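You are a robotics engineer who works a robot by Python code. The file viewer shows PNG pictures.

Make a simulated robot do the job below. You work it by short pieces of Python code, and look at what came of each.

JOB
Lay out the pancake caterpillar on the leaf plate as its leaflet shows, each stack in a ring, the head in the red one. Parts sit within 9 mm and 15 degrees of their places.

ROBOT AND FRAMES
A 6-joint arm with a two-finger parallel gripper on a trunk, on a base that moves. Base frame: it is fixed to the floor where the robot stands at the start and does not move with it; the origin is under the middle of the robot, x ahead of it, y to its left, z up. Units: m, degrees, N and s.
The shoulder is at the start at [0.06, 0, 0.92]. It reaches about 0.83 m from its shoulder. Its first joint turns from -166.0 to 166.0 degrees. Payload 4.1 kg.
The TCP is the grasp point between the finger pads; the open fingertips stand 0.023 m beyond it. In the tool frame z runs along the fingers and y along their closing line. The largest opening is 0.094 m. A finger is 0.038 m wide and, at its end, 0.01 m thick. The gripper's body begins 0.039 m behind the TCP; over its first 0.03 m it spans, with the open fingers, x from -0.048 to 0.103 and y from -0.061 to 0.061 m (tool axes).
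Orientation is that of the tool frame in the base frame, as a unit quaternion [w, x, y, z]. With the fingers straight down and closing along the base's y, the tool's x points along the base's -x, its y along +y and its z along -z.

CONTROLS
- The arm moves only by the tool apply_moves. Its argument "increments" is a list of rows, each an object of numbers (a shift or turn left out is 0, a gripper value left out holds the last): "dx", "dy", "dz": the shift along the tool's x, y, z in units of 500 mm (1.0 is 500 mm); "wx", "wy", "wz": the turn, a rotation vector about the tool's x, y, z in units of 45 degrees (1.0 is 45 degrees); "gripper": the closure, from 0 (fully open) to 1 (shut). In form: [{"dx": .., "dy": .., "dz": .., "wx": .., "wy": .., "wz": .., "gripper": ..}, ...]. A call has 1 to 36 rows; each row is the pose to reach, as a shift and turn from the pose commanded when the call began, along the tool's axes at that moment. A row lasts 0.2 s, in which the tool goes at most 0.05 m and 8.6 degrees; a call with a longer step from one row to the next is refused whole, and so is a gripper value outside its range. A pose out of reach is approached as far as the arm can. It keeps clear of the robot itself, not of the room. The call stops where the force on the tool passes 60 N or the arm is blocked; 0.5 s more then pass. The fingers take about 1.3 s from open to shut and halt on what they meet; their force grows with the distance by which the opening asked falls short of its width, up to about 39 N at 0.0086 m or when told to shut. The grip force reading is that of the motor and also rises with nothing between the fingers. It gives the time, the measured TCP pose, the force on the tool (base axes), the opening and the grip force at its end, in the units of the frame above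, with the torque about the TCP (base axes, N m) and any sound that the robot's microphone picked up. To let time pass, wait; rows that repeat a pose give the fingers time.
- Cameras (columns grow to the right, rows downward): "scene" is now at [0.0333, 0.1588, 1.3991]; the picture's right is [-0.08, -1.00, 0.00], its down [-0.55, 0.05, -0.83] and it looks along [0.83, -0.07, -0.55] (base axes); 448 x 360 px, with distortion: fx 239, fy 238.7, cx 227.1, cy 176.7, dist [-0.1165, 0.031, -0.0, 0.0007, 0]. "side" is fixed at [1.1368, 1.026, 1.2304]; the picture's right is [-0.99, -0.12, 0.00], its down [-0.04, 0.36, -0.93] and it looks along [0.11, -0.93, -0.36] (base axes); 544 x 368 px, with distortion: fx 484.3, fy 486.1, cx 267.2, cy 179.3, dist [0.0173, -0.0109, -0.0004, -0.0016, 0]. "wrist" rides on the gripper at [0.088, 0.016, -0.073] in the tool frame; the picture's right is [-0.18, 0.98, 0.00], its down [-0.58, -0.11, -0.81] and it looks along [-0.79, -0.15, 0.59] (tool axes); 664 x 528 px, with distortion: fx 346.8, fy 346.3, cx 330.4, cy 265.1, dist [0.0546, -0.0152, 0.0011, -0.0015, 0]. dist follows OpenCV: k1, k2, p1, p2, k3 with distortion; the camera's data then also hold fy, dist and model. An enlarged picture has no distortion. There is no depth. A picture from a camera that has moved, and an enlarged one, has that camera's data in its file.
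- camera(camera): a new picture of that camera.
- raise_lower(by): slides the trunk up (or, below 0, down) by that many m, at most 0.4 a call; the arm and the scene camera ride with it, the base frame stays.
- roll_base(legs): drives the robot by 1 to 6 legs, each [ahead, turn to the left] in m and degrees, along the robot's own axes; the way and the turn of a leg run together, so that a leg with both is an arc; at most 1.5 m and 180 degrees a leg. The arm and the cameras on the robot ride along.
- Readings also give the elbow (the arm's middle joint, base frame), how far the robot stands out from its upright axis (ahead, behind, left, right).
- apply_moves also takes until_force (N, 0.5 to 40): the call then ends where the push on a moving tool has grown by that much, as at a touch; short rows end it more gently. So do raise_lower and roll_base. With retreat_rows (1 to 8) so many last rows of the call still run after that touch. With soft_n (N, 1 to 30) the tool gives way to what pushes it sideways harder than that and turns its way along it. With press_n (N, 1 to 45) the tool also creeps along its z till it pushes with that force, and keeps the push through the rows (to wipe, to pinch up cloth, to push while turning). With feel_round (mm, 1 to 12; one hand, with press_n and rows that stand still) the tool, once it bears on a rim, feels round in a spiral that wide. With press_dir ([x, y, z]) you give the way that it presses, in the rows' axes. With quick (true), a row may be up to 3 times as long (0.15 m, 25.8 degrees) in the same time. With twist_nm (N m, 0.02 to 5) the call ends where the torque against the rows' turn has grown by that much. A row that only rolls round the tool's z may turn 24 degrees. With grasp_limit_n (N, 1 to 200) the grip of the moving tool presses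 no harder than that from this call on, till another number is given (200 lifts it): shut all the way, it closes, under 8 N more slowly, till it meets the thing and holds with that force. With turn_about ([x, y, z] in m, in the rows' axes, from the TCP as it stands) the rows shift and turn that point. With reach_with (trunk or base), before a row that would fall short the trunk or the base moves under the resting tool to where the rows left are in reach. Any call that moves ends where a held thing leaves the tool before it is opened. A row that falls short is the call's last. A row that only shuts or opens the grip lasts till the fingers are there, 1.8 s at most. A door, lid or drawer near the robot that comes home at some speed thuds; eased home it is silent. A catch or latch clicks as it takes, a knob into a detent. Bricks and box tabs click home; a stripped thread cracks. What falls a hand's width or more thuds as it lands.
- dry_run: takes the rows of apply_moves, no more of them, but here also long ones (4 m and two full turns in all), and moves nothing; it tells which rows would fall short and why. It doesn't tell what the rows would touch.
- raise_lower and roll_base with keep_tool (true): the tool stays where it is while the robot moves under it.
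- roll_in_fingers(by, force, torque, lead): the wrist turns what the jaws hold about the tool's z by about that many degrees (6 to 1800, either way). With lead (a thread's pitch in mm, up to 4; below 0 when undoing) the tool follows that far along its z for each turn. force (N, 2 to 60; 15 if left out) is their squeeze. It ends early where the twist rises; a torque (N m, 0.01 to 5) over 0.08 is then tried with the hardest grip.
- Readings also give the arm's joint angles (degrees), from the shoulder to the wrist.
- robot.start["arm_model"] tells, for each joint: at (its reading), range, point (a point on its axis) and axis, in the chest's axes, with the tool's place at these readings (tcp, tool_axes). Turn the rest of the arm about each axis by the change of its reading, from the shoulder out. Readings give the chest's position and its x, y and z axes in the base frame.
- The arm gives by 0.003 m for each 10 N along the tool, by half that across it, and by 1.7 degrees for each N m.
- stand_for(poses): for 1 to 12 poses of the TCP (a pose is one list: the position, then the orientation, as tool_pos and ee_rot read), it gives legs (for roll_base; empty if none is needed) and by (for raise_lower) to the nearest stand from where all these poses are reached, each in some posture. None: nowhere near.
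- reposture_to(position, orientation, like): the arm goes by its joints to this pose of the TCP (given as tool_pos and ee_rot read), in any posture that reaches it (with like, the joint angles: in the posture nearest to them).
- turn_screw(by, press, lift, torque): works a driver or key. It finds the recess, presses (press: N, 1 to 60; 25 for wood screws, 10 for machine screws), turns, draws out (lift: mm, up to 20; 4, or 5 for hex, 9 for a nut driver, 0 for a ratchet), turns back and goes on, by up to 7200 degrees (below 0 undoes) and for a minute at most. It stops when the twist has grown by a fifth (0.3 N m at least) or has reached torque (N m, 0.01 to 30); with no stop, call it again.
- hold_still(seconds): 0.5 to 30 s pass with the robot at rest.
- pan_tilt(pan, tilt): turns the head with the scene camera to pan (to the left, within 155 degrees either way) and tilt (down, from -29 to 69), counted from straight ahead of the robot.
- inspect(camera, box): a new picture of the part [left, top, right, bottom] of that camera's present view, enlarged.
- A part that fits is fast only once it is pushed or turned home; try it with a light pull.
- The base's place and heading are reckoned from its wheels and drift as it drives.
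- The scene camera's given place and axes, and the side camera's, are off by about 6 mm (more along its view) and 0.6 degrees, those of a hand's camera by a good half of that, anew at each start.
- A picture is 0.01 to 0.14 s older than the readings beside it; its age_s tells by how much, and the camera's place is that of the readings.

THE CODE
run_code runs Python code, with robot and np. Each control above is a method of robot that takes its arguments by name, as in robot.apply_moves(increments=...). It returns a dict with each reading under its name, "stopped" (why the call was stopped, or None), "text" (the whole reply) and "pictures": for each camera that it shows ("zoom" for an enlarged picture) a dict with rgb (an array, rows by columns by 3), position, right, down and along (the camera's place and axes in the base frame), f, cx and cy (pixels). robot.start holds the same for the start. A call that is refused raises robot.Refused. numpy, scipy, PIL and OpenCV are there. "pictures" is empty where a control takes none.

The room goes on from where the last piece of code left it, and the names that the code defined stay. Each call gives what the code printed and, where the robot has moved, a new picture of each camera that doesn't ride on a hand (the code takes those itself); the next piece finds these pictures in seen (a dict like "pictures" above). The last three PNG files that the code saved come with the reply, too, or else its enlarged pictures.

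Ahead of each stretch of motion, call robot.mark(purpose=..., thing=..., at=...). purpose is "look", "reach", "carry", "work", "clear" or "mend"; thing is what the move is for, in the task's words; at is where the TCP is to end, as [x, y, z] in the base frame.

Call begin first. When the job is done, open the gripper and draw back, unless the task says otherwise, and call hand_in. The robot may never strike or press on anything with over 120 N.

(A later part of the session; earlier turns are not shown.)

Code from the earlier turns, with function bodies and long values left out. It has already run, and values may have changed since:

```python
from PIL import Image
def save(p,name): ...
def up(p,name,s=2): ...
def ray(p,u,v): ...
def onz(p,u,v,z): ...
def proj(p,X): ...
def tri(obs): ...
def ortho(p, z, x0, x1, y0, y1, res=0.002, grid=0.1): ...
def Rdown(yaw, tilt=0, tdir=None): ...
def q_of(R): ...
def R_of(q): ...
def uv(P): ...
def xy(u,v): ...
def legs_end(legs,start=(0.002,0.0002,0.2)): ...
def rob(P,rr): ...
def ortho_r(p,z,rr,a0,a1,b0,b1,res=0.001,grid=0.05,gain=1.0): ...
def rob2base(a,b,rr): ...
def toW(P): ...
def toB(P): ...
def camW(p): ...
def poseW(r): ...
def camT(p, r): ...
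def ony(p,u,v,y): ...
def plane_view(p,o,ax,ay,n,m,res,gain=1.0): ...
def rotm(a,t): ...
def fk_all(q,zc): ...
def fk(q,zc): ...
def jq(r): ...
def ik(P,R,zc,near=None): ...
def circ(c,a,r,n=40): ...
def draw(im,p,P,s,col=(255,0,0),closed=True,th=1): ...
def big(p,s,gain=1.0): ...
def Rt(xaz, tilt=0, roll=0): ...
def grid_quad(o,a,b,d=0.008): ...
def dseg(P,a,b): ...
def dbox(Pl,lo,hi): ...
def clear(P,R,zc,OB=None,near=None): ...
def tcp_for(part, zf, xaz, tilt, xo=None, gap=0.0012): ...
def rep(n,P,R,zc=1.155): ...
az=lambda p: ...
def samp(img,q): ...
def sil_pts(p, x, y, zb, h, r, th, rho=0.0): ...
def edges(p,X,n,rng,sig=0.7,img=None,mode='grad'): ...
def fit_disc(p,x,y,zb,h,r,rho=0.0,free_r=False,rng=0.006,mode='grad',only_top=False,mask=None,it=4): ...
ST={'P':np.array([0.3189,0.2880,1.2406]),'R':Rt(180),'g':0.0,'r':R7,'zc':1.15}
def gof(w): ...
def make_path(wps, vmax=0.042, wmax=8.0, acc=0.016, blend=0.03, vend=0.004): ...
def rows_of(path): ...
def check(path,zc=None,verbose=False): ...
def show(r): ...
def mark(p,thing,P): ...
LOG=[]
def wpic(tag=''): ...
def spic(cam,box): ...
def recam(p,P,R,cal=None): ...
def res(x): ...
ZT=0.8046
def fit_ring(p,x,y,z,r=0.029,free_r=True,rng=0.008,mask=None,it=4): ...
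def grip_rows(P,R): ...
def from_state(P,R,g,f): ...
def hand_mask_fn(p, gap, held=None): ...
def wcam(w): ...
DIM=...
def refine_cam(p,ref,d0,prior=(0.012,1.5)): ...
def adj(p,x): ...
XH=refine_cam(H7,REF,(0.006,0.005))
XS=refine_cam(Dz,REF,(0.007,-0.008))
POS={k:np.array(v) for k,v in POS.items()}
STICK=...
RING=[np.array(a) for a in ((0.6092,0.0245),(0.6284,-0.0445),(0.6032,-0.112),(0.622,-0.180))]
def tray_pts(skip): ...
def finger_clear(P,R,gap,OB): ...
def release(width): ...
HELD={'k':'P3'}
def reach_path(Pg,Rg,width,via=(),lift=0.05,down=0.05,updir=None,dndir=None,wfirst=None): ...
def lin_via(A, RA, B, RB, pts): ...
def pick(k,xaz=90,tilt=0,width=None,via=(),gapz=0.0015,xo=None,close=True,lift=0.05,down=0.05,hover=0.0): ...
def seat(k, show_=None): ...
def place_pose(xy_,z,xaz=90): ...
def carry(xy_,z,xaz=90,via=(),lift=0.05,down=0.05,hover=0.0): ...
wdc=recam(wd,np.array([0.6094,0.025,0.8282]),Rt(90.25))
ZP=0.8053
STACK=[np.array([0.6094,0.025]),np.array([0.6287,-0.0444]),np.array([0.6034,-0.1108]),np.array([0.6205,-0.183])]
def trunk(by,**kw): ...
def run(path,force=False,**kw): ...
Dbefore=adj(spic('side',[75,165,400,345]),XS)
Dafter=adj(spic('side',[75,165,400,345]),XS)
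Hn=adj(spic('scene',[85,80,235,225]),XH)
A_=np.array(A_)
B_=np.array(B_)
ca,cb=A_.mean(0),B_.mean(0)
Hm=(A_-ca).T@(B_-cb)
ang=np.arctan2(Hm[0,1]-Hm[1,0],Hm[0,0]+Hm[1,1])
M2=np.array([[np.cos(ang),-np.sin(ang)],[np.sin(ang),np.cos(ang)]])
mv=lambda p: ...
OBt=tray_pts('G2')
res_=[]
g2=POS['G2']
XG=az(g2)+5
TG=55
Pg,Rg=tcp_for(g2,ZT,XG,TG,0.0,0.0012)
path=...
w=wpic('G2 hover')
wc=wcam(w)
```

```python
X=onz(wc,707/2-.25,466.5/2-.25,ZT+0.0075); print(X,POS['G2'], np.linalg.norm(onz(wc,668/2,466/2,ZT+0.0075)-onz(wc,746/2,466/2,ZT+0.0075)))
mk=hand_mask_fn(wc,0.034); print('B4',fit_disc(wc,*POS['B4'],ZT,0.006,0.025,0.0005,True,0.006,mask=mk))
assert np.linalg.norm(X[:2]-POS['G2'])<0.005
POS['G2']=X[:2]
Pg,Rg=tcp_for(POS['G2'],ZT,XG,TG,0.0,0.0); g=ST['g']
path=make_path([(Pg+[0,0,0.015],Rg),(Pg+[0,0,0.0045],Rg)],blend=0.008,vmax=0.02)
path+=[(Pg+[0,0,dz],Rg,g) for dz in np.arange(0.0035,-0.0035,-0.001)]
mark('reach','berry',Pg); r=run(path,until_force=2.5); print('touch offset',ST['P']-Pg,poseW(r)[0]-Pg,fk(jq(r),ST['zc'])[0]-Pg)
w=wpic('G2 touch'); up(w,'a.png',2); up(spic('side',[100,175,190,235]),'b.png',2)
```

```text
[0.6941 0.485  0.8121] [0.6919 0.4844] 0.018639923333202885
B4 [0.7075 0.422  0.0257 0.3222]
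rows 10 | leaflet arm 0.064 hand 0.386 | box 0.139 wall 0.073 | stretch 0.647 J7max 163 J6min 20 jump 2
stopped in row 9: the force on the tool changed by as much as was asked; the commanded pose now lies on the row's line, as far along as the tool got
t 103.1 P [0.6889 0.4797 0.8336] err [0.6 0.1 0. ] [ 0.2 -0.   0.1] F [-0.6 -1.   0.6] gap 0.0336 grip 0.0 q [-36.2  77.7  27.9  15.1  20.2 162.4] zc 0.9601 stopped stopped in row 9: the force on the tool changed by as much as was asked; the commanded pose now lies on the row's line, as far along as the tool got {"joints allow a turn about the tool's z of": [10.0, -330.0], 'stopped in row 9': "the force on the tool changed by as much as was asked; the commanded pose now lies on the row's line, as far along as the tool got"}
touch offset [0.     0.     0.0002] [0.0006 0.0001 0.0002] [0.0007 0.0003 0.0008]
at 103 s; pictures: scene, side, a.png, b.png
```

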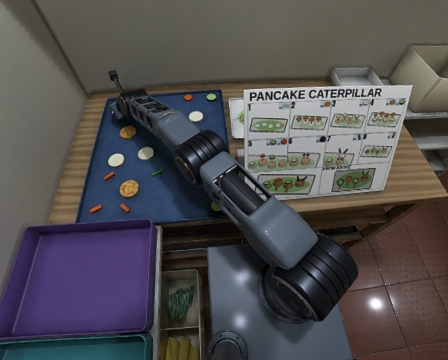

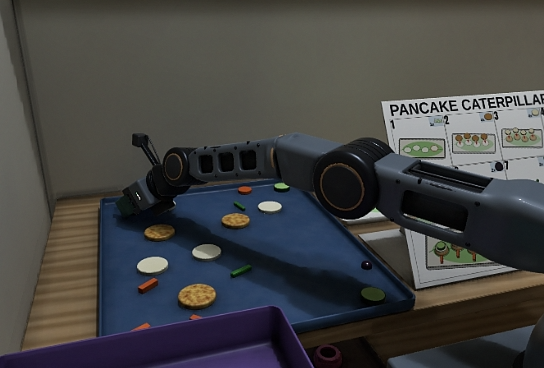

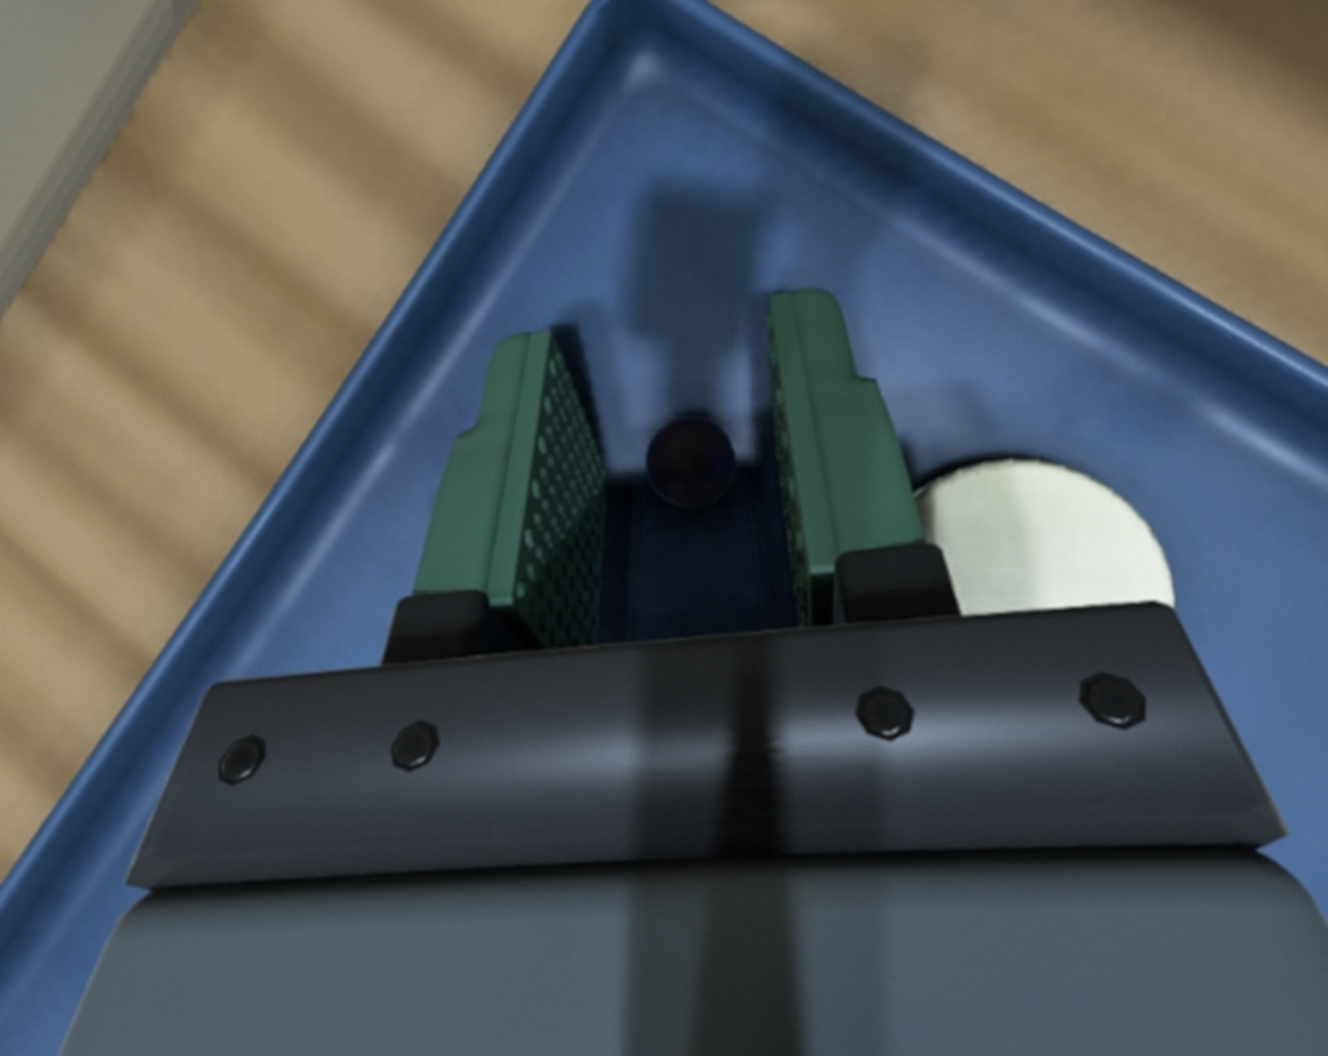

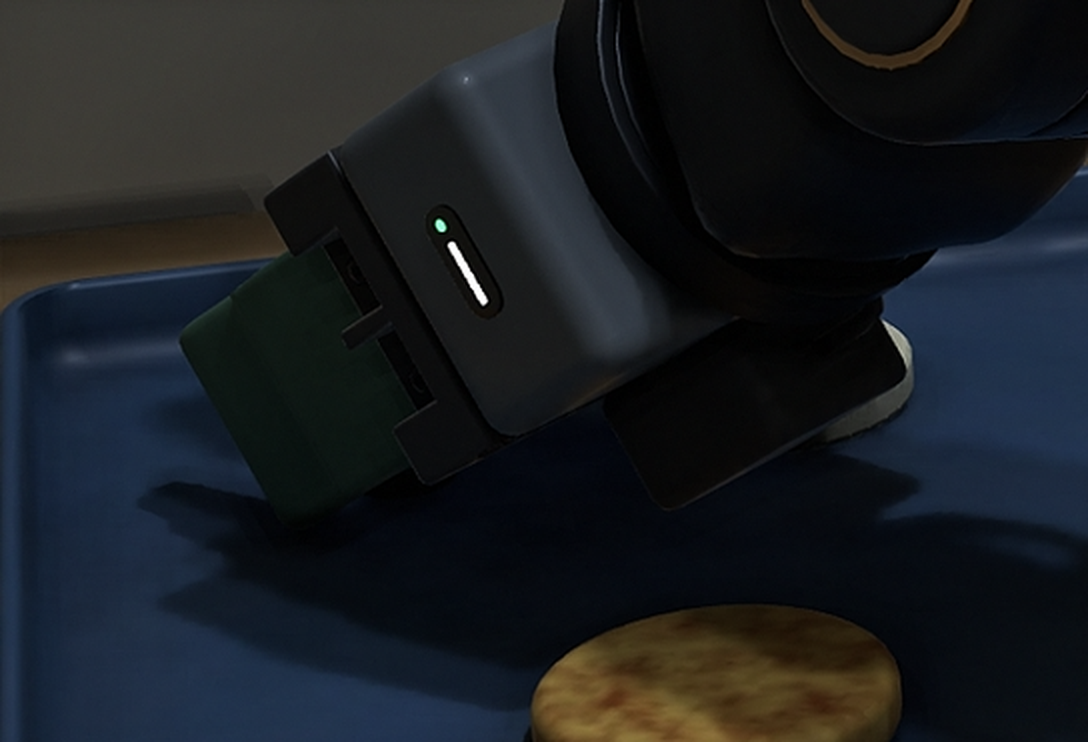

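```python
Pg=ST['P']+[0,0,0.0008]; Rg=ST['R']
r=run(grip_rows(Pg,Rg),grasp_limit_n=8); HELD.update(k='G2',tilt=TG)
w=wpic('G2 gripped'); zg=spic('wrist',[290,180,400,290])
assert 0.015<r['finger_gap']<0.021
HELD['c']=Rg.T@(np.array([*POS['G2'],ZT])-Pg)
spot=np.array([0.54,0.34]); Pp,Rp=place_pose(spot,ZT+0.0005,az(spot)+25)
path=make_path([(Pg+[0,0,0.028],None,None),(Pp+[0,0,0.028],Rp,None),(Pp,Rp,None)],blend=0.02,vmax=0.03,vend=0.002); path+=[path[-1]]*2
check(path,verbose=True); OBt=tray_pts('G2'); print(min(min(finger_clear(P,R,0.019,OBt)) for P,R,g in path))
mark('carry','berry',Pp); r=run(path)
w=wpic('G2 down'); zg2=spic('wrist',[290,180,400,290]); Image.fromarray(np.hstack([big(zg,1,2.5),big(zg2,1,2.5)])).save('a.png')
up(spic('side',[150,170,310,280]),'b.png',2)
```

```text
rows 3 | leaflet arm 0.065 hand 0.394 | box 0.140 wall 0.073 | stretch 0.647 J7max 162 J6min 20 jump 1
t 105.1 P [0.6888 0.4796 0.8341] err [ 0.6 -0.  -0.3] [ 0.1 -0.1  0.2] F [-0.2 -0.  -0.1] gap 0.0163 grip 9.5 q [-36.2  77.6  27.8  14.9  20.4 162.5] zc 0.9602 stopped None {'mean force': [-0.2, -0.14, 0.61], "joints allow a turn about the tool's z of": [10.0, -330.0]}
[0.6882 0.4796 0.847 ] [-36  76  29  15  21 163] 0.646 0.067 0.390
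[0.6766 0.4684 0.8623] [-36  67  43  24  16 152] 0.631 0.082 0.371
[0.6564 0.449  0.8625] [-35  60  58  49  12 125] 0.604 0.098 0.347
[0.6363 0.4296 0.8626] [-34  54  68  74  13  98] 0.578 0.097 0.323
[0.6161 0.4102 0.8626] [-33  49  77  91  15  78] 0.552 0.093 0.298
[0.596  0.3908 0.8627] [-31  45  85 100  18  66] 0.527 0.087 0.273
[0.5758 0.3714 0.8628] [-30  41  92 105  21  58] 0.502 0.077 0.247
[0.5557 0.352  0.8628] [-29  38  99 107  25  53] 0.477 0.065 0.221
[0.5381 0.3351 0.8575] [-27  36 104 109  28  48] 0.457 0.052 0.199
[0.5361 0.3331 0.8416] [-27  37 105 113  29  44] 0.455 0.050 0.201
[0.5361 0.3331 0.8349] [-27  38 105 114  29  42] 0.455 0.049 0.203
[0.5361 0.3331 0.8349] [-27  38 105 114  29  42] 0.455 0.049 0.203
[0.5361 0.3331 0.8349] [-27  38 105 114  29  42] 0.455 0.049 0.203
rows 13 | leaflet arm 0.049 hand 0.199 | box 0.145 wall 0.073 | stretch 0.646 J7max 163 J6min 12 jump 28
0.015576766908159782
rows 13 | leaflet arm 0.049 hand 0.199 | box 0.145 wall 0.073 | stretch 0.646 J7max 163 J6min 12 jump 28
t 107.8 P [0.5369 0.3337 0.8342] err [ 0.8  0.6 -0.7] [ 0.  -0.2  0. ] F [0.2 0.2 0. ] gap 0.0163 grip 9.3 q [-27.1  38.3 104.3 113.4  29.3  43. ] zc 0.9602 stopped None {'mean force': [0.0, -0.05, -0.11], "joints allow a turn about the tool's z of": [130.0, -210.0]}
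at 108 s; pictures: scene, side, a.png, b.png
```

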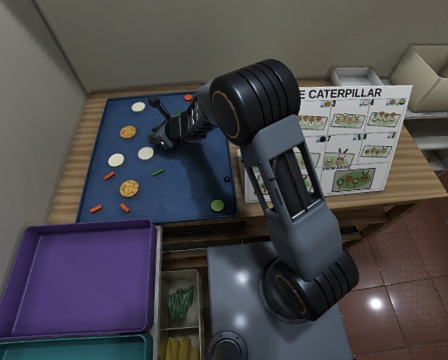

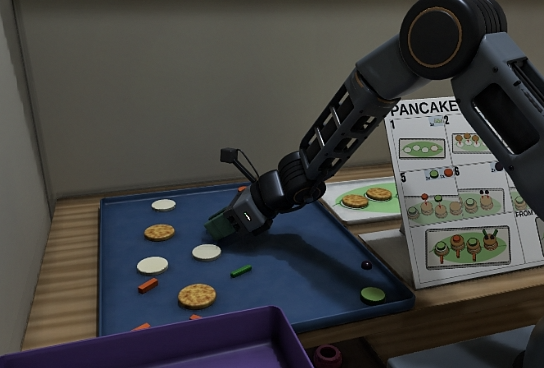

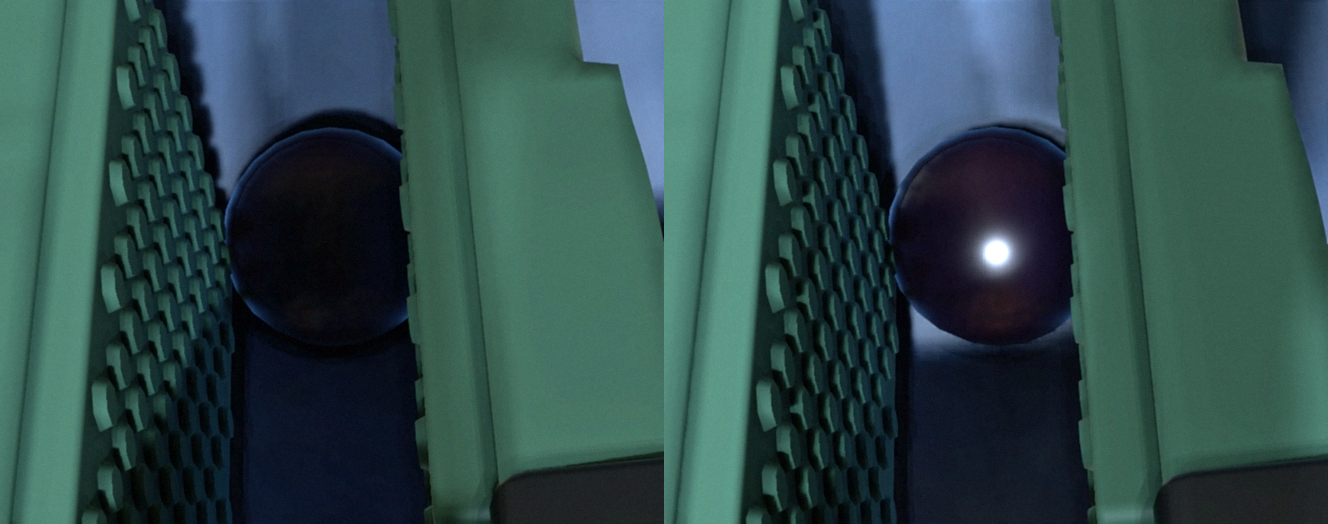

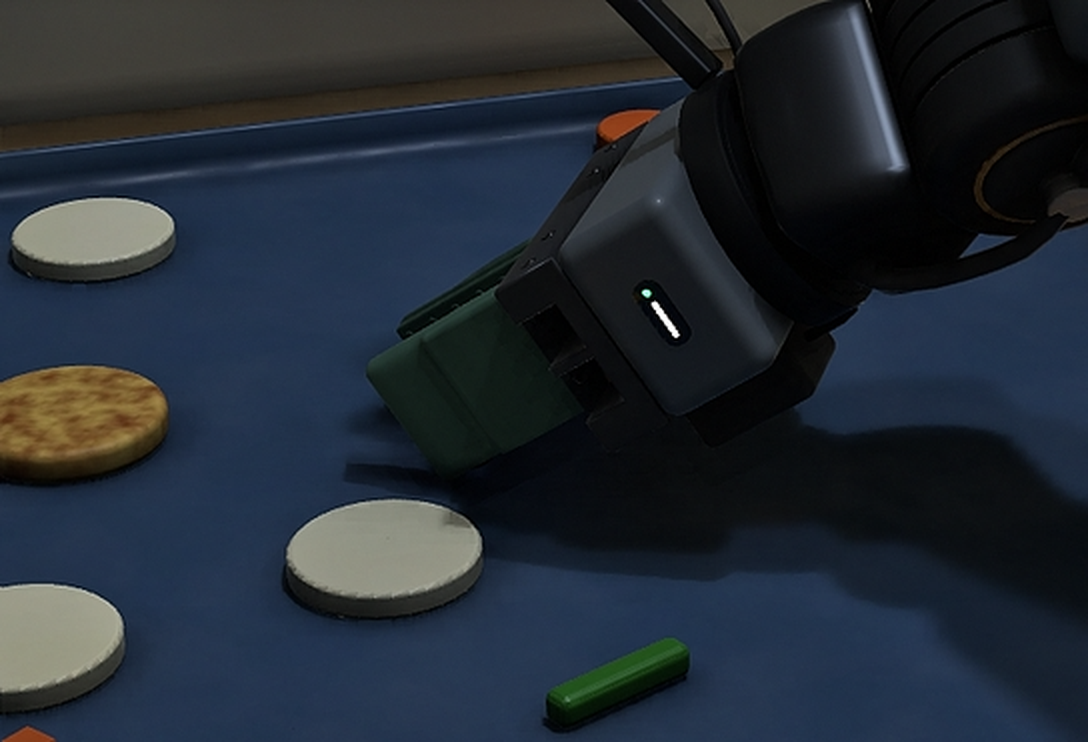

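```python
POS['G2']=spot.copy(); DIM['G']=(0.013,0.0085,0.004)
release(0.029)
b4=POS['B4']; XB=az(b4)+7; TB=45
Pg,Rg=tcp_for(b4,ZT,XB,TB,0.001,0.0008); rep('B4',Pg,Rg,0.96); print(finger_clear(Pg,Rg,0.067,tray_pts('B4')))
path=make_path([(ST['P']+[0,0,0.035],None,None),([0.62,0.378,0.872],Rt(52,52),gof(0.06)),(Pg+[0,0,0.028],Rg,gof(0.066))],blend=0.025,vmax=0.03)
check(path,verbose=True)
mark('reach','banana slice',Pg); r=run(path)
w=wpic('B4 hover'); wc=wcam(w); mk=hand_mask_fn(wc,0.066)
f=fit_disc(wc,*b4,ZT,0.006,0.025,0.0005,True,0.007,mask=mk); f2=fit_disc(wc,*b4,ZT,0.006,0.025,0.0005,True,0.007,'blue',mask=mk); print(f,f2,b4)
im=big(wc,2); X,_,_=sil_pts(wc,f2[0],f2[1],ZT,0.006,f2[2],np.linspace(0,6.283,90),0.0005); draw(im,wc,X,2); Image.fromarray(im).save('a.png')
up(spic('side',[150,170,310,280]),'b.png',2)
for xa in (70,80,90,100,110): rep('place x%d'%xa,*tcp_for(STACK[0],ZP+0.0103,xa,45,0.001),1.157)
```

```text
rows 2 | leaflet arm 0.049 hand 0.203 | box 0.187 wall 0.220 | stretch 0.455 J7max 42 J6min 29 jump 1
t 108.8 P [0.5368 0.3338 0.8341] err [ 0.8  0.7 -0.8] [ 0.2 -0.2 -0. ] F [-0.1  1.  -0.1] gap 0.0295 grip 0.1 q [-27.2  38.3 104.3 113.4  29.3  43.1] zc 0.9601 stopped None {'mean force': [-0.15, -0.29, -0.32], "joints allow a turn about the tool's z of": [130.0, -210.0]}
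B4             d=0.649 arm 0.041 hand 0.360 q=[-32  77  25  11  34 165]
(np.float64(0.009853901136697447), np.float64(0.018167174560010848))
[0.5361 0.3331 0.8489] [-27  36 105 111  29  46] 0.454 0.050 0.199
[0.549  0.34   0.8693] [-28  36 101 104  26  54] 0.468 0.057 0.206
[0.5753 0.3541 0.8709] [-28  39  94  98  23  64] 0.496 0.066 0.230
[0.6018 0.3682 0.8715] [-29  43  86  87  20  77] 0.525 0.073 0.256
[0.6284 0.3819 0.8709] [-30  48  77  70  17  97] 0.555 0.078 0.281
[0.6553 0.3949 0.8685] [-30  54  65  45  18 125] 0.586 0.078 0.306
[0.6817 0.4076 0.8658] [-31  61  51  24  23 149] 0.617 0.076 0.330
[0.7003 0.4166 0.864 ] [-31  69  36  14  31 161] 0.639 0.058 0.346
[0.709  0.4207 0.8631] [-32  75  24  10  37 166] 0.650 0.045 0.354
rows 9 | leaflet arm 0.045 hand 0.199 | box 0.166 wall 0.054 | stretch 0.650 J7max 166 J6min 17 jump 28
rows 9 | leaflet arm 0.045 hand 0.199 | box 0.166 wall 0.054 | stretch 0.650 J7max 166 J6min 17 jump 28
t 111.9 P [0.7097 0.4217 0.8638] err [0.7 1.  0.7] [0.1 0.  0.1] F [-0.  -1.4  0.2] gap 0.0651 grip 0.1 q [-31.6  76.4  21.4  10.   38.  166.1] zc 0.9601 stopped None {"joints allow a turn about the tool's z of": [0.0, -340.0]}
[0.7071 0.4226 0.0254 1.    ] [0.7069 0.4226 0.0253 0.9222] [0.7119 0.4232]
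place x70      d=0.547 arm 0.013 hand 0.061 q=[11 69 79 68 49 44]
place x80      d=0.568 arm 0.020 hand 0.068 q=[11 72 72 59 56 46]
place x90      d=0.589 arm 0.024 hand 0.071 q=[11 75 64 51 63 46]
place x100     d=0.610 arm 0.024 hand 0.071 q=[10 79 55 44 72 45]
place x110     d=0.629 arm 0.010 hand 0.073 q=[ 9 84 44 39 80 44]
at 112 s; pictures: scene, side, a.png, b.png
```

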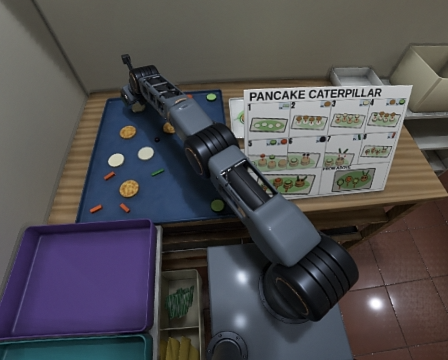

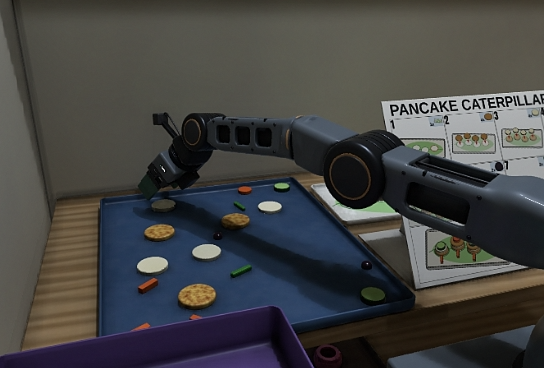

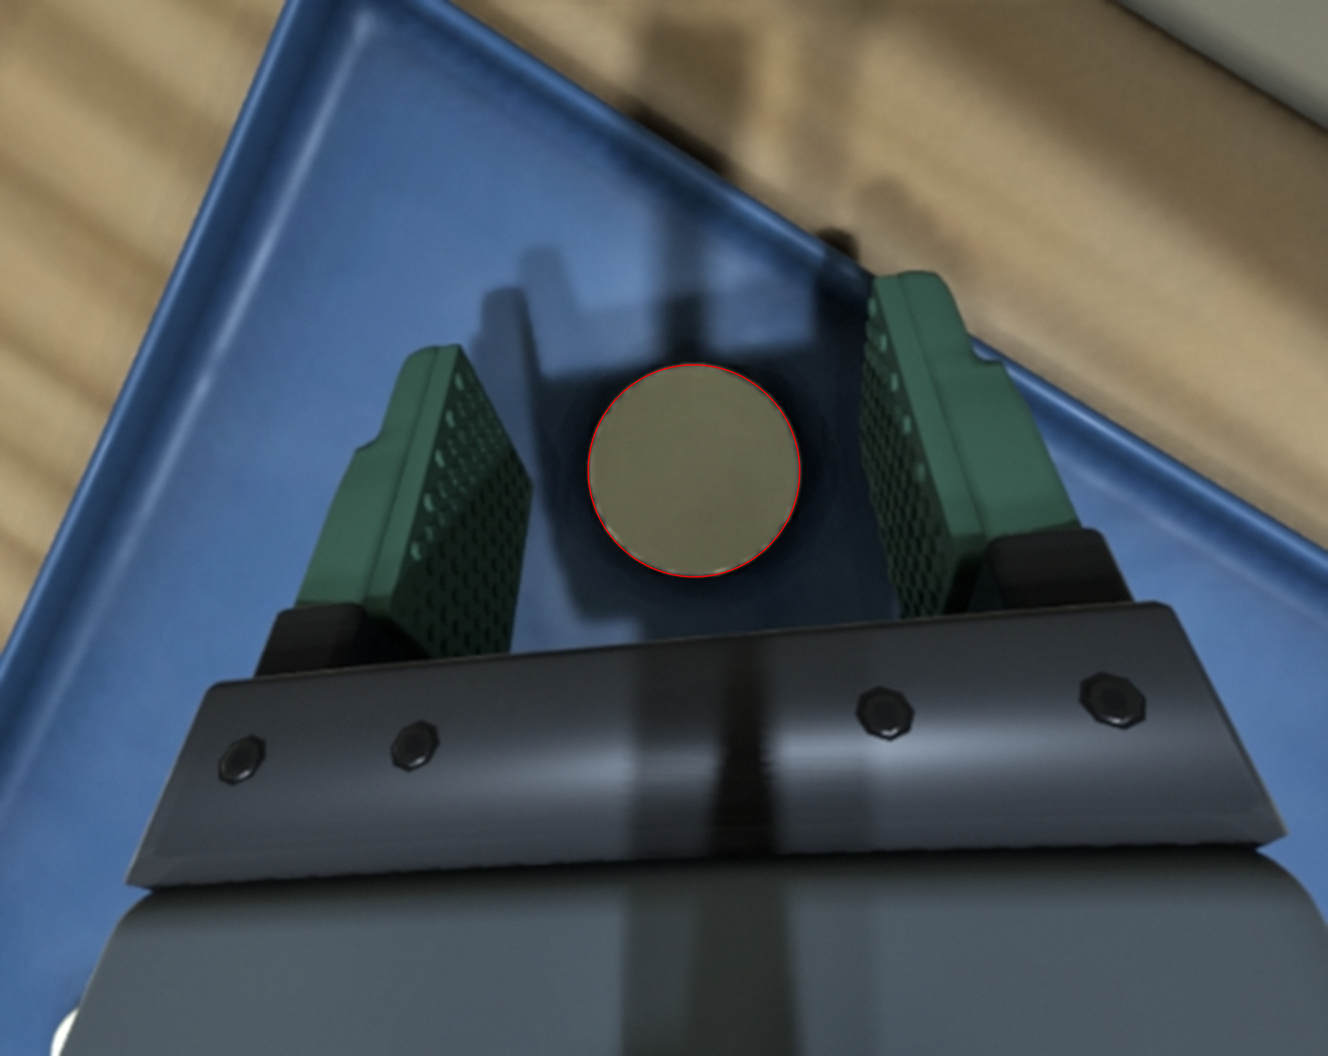

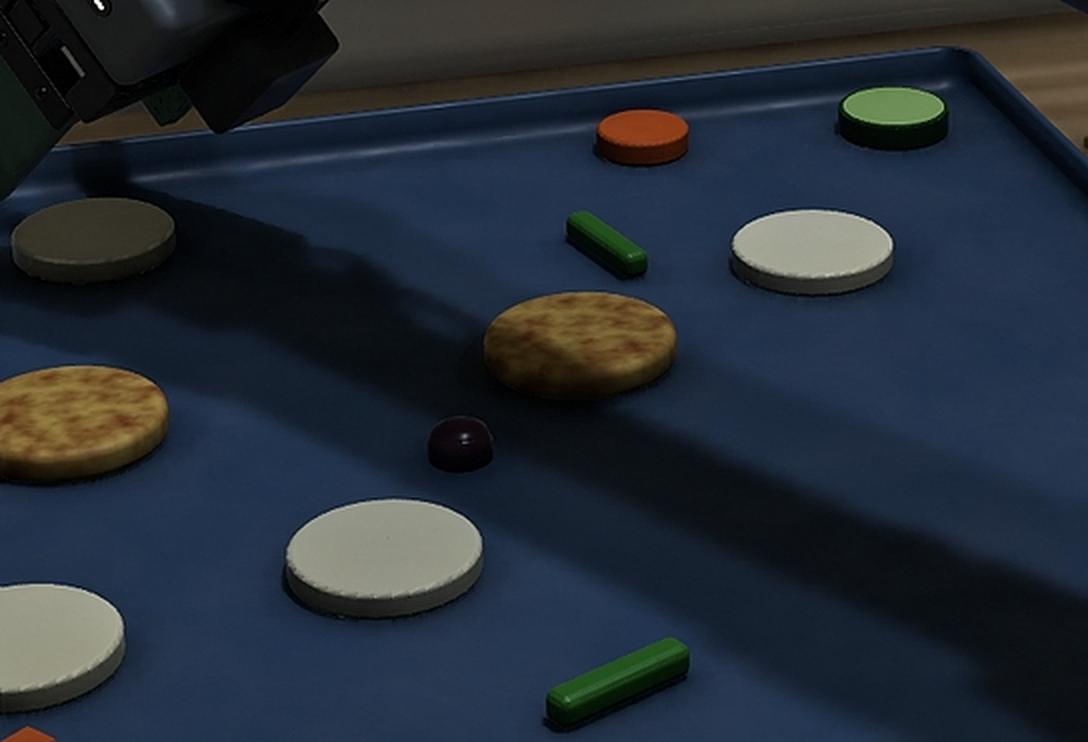

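```python
POS['B4']=f2[:2].copy()
Pg,Rg=tcp_for(POS['B4'],ZT,XB,TB,0.0005,0.0009)
path=make_path([(Pg+[0,0,0.014],Rg),(Pg,Rg)],blend=0.008,vmax=0.02,vend=0.002); path+=[path[-1],(Pg,Rg,1.0),(Pg,Rg,1.0)]
mark('reach','banana slice',Pg); r=run(path,grasp_limit_n=8); HELD.update(k='B4',tilt=TB)
f=seat('B4','a.png'); wc=wcam(LOG[-1])
for h in (0.005,0.006,0.007,0.008): print(h,fit_disc(wc,*POS['B4'],ZT,h,0.025,0.0005,True,0.004,'blue',mask=hand_mask_fn(wc,0.05)))
zb_=adj(spic('side',[183,236,231,266]),XS); up(zb_,'b.png',2); print(zb_['f'],zb_['rgb'].shape)
up(spic('side',[110,165,200,225]),'c.png',2)
```

```text
rows 6 | leaflet arm 0.048 hand 0.355 | box 0.169 wall 0.057 | stretch 0.647 J7max 165 J6min 31 jump 7
t 115.4 P [0.7045 0.4208 0.8349] err [ 0.2  0.3 -0.3] [ 0.2  0.  -0. ] F [0.3 0.3 1.1] gap 0.0484 grip 7.2 q [-31.8  75.   28.8  11.2  32.  164.6] zc 0.9602 stopped None {'mean force': [0.01, 0.02, 0.19], "joints allow a turn about the tool's z of": [0.0, -330.0]}
seat B4 [0.707  0.4237 0.025  0.4444] moved [0.1 1.1] tool [-18.7  -0.8  24.6]
0.005 [0.7069 0.4234 0.0257 0.6   ]
0.006 [0.707  0.4233 0.0255 0.6   ]
0.007 [0.7071 0.4233 0.0254 0.6   ]
0.008 [0.7072 0.4233 0.0252 0.6   ]
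5500.8 (371, 544, 3)
at 115 s; pictures: scene, side, a.png, b.png, c.png
```

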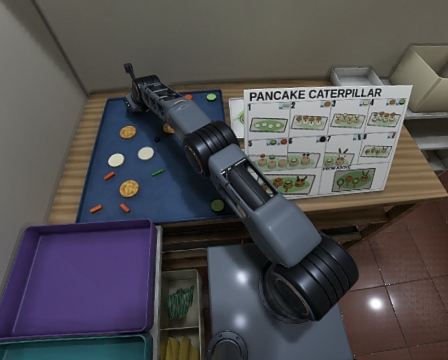

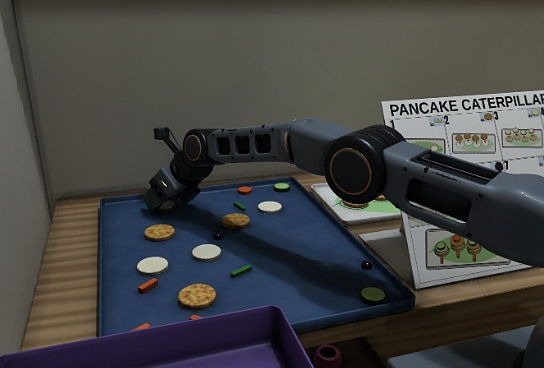

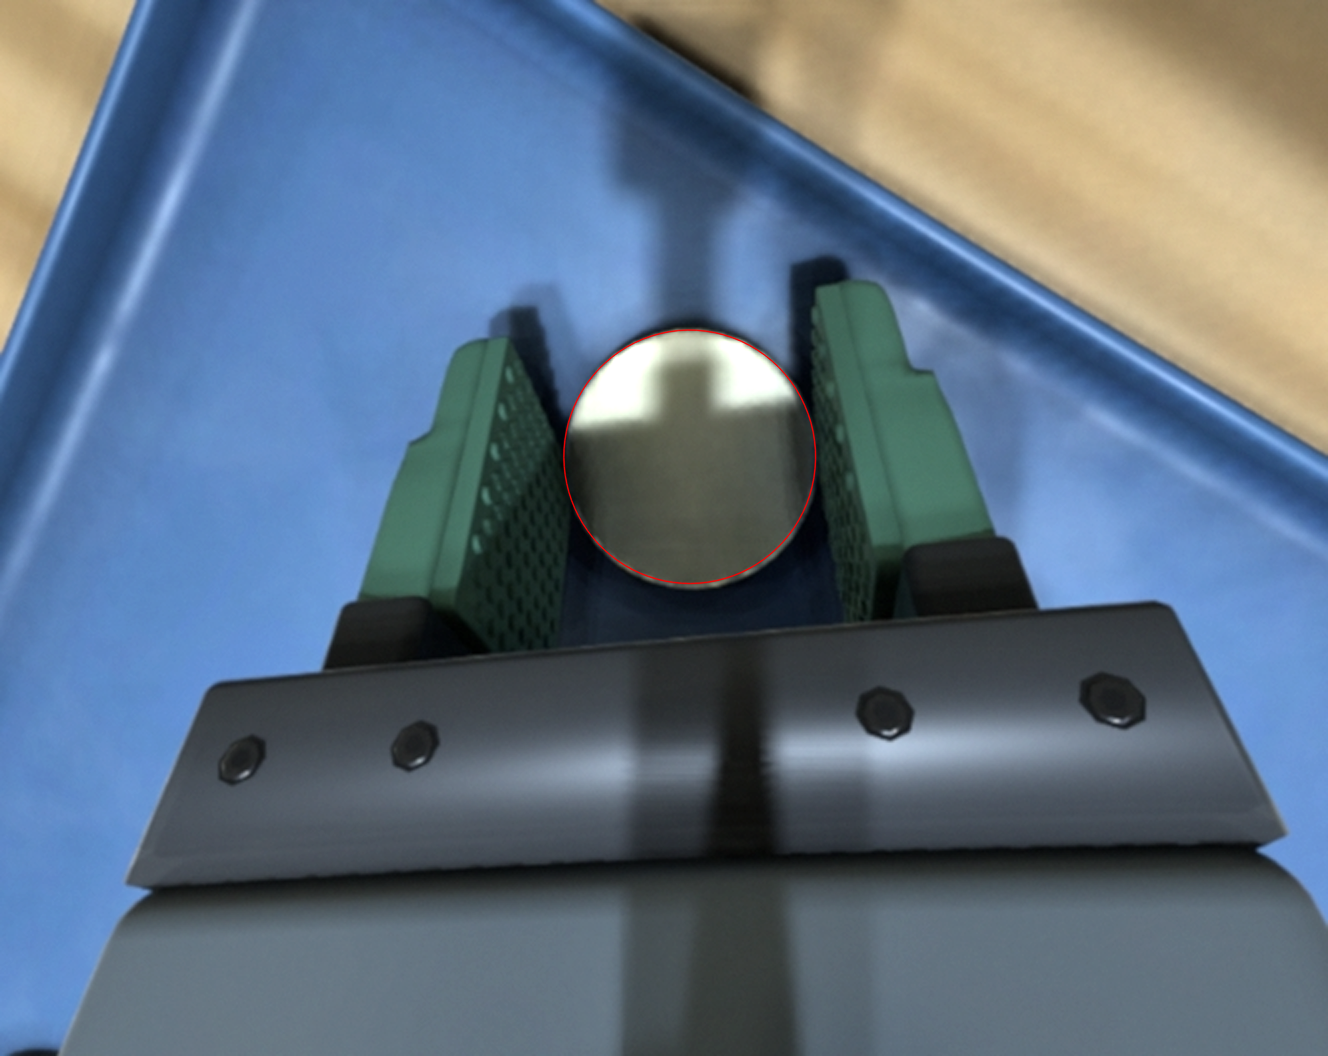

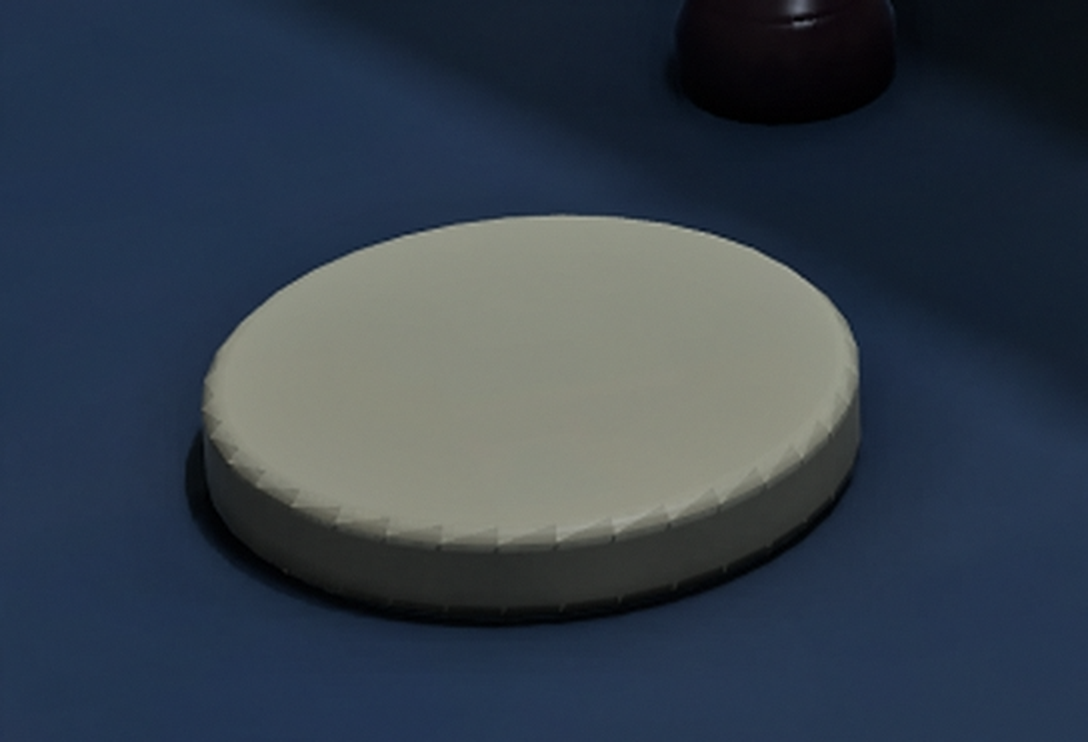

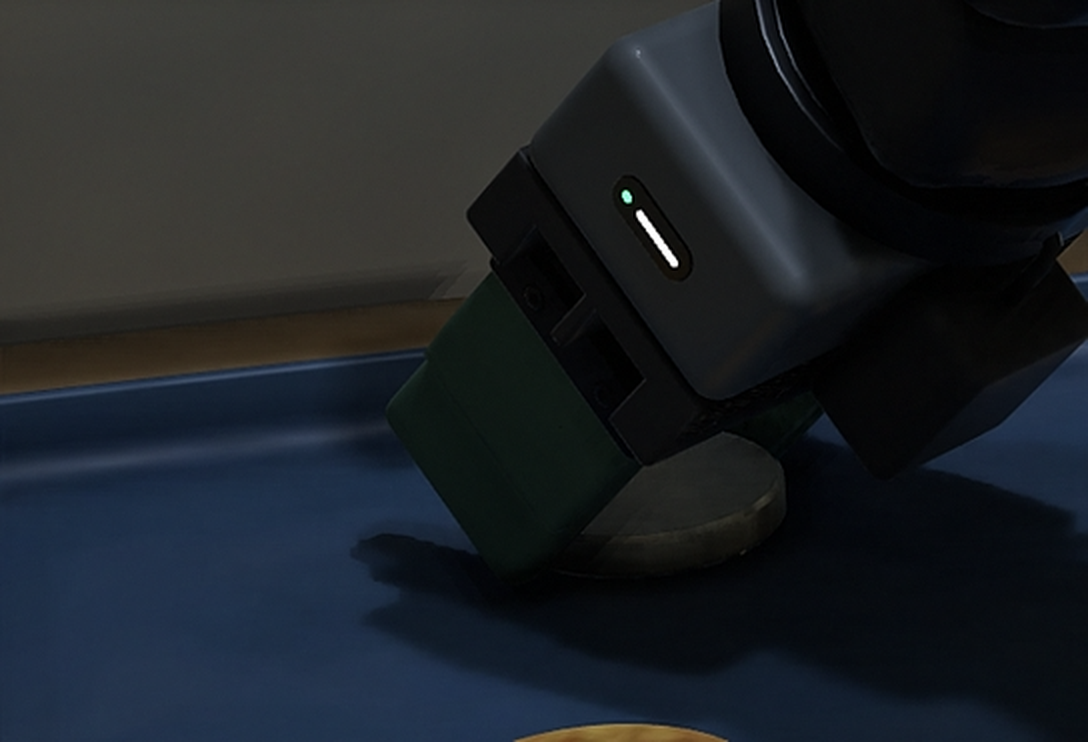

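```python
DIM['B']=(0.0075,0.025,0.001)
HELD['c']=ST['R'].T@(np.array([0.7071,0.4233,ZT])-ST['P'])
Pp,Rp=place_pose(STACK[0],ZP+0.0103,93)
mark('carry','banana slice',Pp)
r=trunk(0.197); print(r['trunk travel left (down, up)'], fk(jq(r),ST['zc'])[0]-ST['P'])
path=make_path([([0.64,0.28,0.965],Rt(68,45),None),([0.612,0.12,0.90],Rt(88,45),None),(Pp+[0,0,0.045],Rp,None),(Pp+[0,0,0.022],Rp,None)],blend=0.05)
check(path,verbose=True)
r=run(path)
w=wpic('B4 over ring1'); wc=wcam(w); up(w,'a.png',2); up(spic('side',[300,130,420,230]),'b.png',2)
```

```text
t 118.3 P [0.7059 0.4216 1.0314] err [ 1.5  1.1 -0.8] [ 0.1 -0.1  0.1] F [-0.2 -0.6 -1. ] gap 0.0484 grip 7.0 q [-31.8  75.1  28.9  11.3  31.9 164.6] zc 1.1592 stopped None {}
[-0.587, 0.003] [0.0006 0.0008 0.0007]
[0.6994 0.4096 1.027 ] [-31  70  39  18  27 156] 0.636 0.154 0.301
[0.6888 0.3865 1.0159] [-29  66  50  33  24 136] 0.618 0.162 0.282
[0.6738 0.3537 1.0003] [-25  62  61  52  25 110] 0.597 0.143 0.248
[0.6584 0.3202 0.9842] [-22  59  68  63  29  91] 0.578 0.120 0.210
[0.645  0.2859 0.9684] [-18  59  73  67  35  78] 0.566 0.097 0.175
[0.6351 0.2501 0.953 ] [-14  59  76  68  40  69] 0.558 0.079 0.149
[0.6284 0.2135 0.938 ] [-10  60  76  67  45  63] 0.555 0.071 0.137
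[0.6219 0.1767 0.923 ] [-6 62 76 64 50 58] 0.556 0.065 0.130
[0.616  0.1395 0.9092] [-2 64 75 60 55 54] 0.561 0.060 0.121
[0.6123 0.1006 0.8997] [ 3 66 72 56 59 51] 0.567 0.056 0.105
[0.6108 0.0623 0.8948] [ 6 68 70 52 63 49] 0.574 0.054 0.099
[0.6103 0.0334 0.8894] [ 9 70 67 49 66 48] 0.583 0.050 0.090
[0.61   0.0211 0.8772] [11 72 65 49 67 47] 0.588 0.042 0.082
[0.61   0.0211 0.8682] [11 73 64 49 66 47] 0.590 0.037 0.079
rows 14 | leaflet arm 0.037 hand 0.079 | box 0.336 wall 0.062 | stretch 0.636 J7max 156 J6min 24 jump 26
rows 14 | leaflet arm 0.037 hand 0.079 | box 0.336 wall 0.062 | stretch 0.636 J7max 156 J6min 24 jump 26
t 121.4 P [0.6107 0.0224 0.868 ] err [ 0.7  1.3 -0.2] [-0.1  0.   0.1] F [ 0.7  0.1 -1. ] gap 0.0484 grip 7.8 q [10.5 73.  64.  48.8 66.3 46.6] zc 1.1592 stopped None {"joints allow a turn about the tool's z of": [120.0, -220.0]}
at 121 s; pictures: scene, side, a.png, b.png
```

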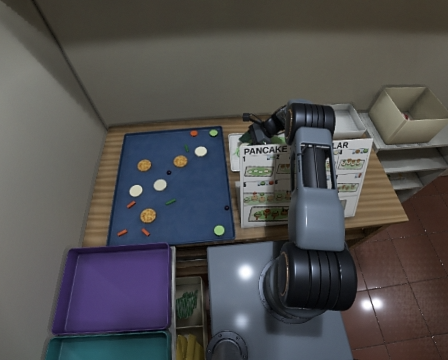

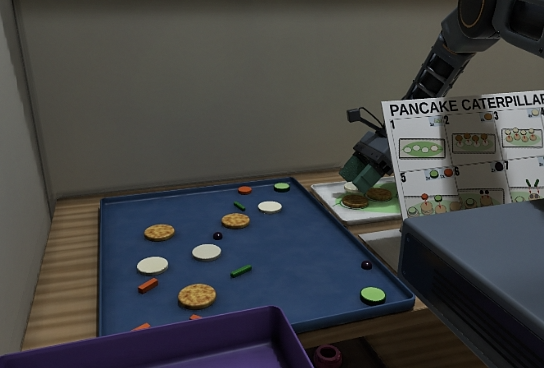

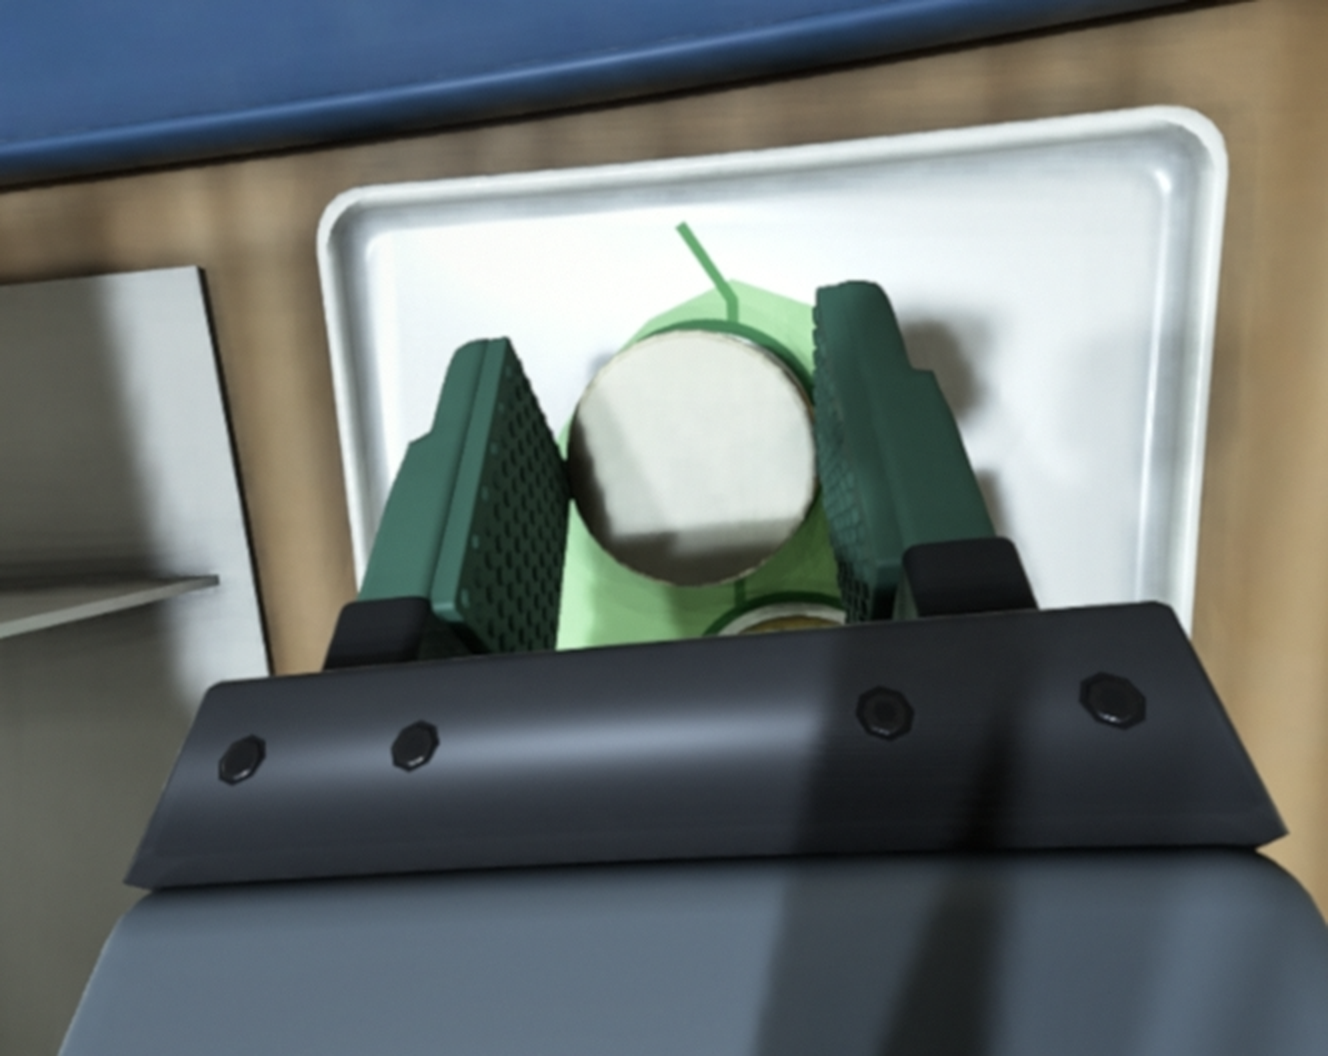

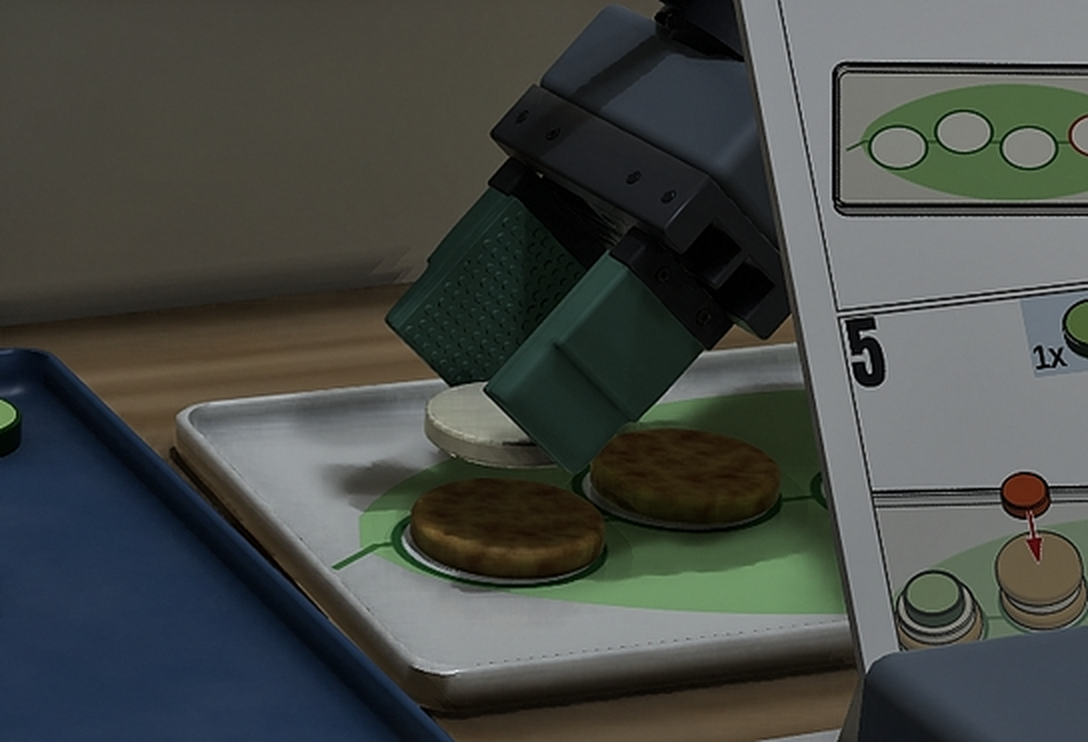

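```python
im=ortho(wc,ZP,0.56,0.66,-0.04,0.09,0.00012,0.01); Image.fromarray(im).save('c.png')
def mk(X):
    q=proj(wc,X)*2; return ((q[:,1]<400)&(q[:,0]>700)&(q[:,0]<805))
print(fit_ring(wc,*RING[0],ZP,0.030,False,mask=mk,rng=0.003), onz(wc,682/2,225/2,ZP), onz(wdc,585/2,65/2,ZP))
g=ST['g']
path=make_path([(Pp+[0,0,0.0045],Rp)],vmax=0.02)
path+=[(Pp+[0,0,dz],Rp,g) for dz in np.arange(0.0035,-0.0035,-0.001)]
r=run(path,until_force=2.5); print('touch offset',ST['P']-Pp,poseW(r)[0]-Pp,fk(jq(r),ST['zc'])[0]-Pp)
w=wpic('B4 down'); up(w,'a.png',2); up(spic('side',[320,160,410,225]),'b.png',2)
```

```text
[0.6085 0.0261 0.03   0.1667] [0.6086 0.0789 0.8053] [0.6072 0.0791 0.8053]
rows 9 | leaflet arm 0.023 hand 0.071 | box 0.388 wall 0.148 | stretch 0.597 J7max 46 J6min 66 jump 2
stopped in row 9: the force on the tool changed by as much as was asked; the commanded pose now lies on the row's line, as far along as the tool got
t 124.3 P [0.6083 0.0225 0.8451] err [-1.7  1.4  0. ] [-0.1  0.   0.1] F [-0.2 -0.   0. ] gap 0.0484 grip 7.2 q [10.5 76.7 61.1 49.1 65.7 46. ] zc 1.1592 stopped stopped in row 9: the force on the tool changed by as much as was asked; the commanded pose now lies on the row's line, as far along as the tool got {"joints allow a turn about the tool's z of": [120.0, -210.0], 'stopped in row 9': "the force on the tool changed by as much as was asked; the commanded pose now lies on the row's line, as far along as the tool got"}
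touch offset [ 0.      0.     -0.0011] [-0.0017  0.0014 -0.0011] [-0.0009  0.001  -0.0005]
at 124 s; pictures: scene, side, c.png, a.png, b.png
```

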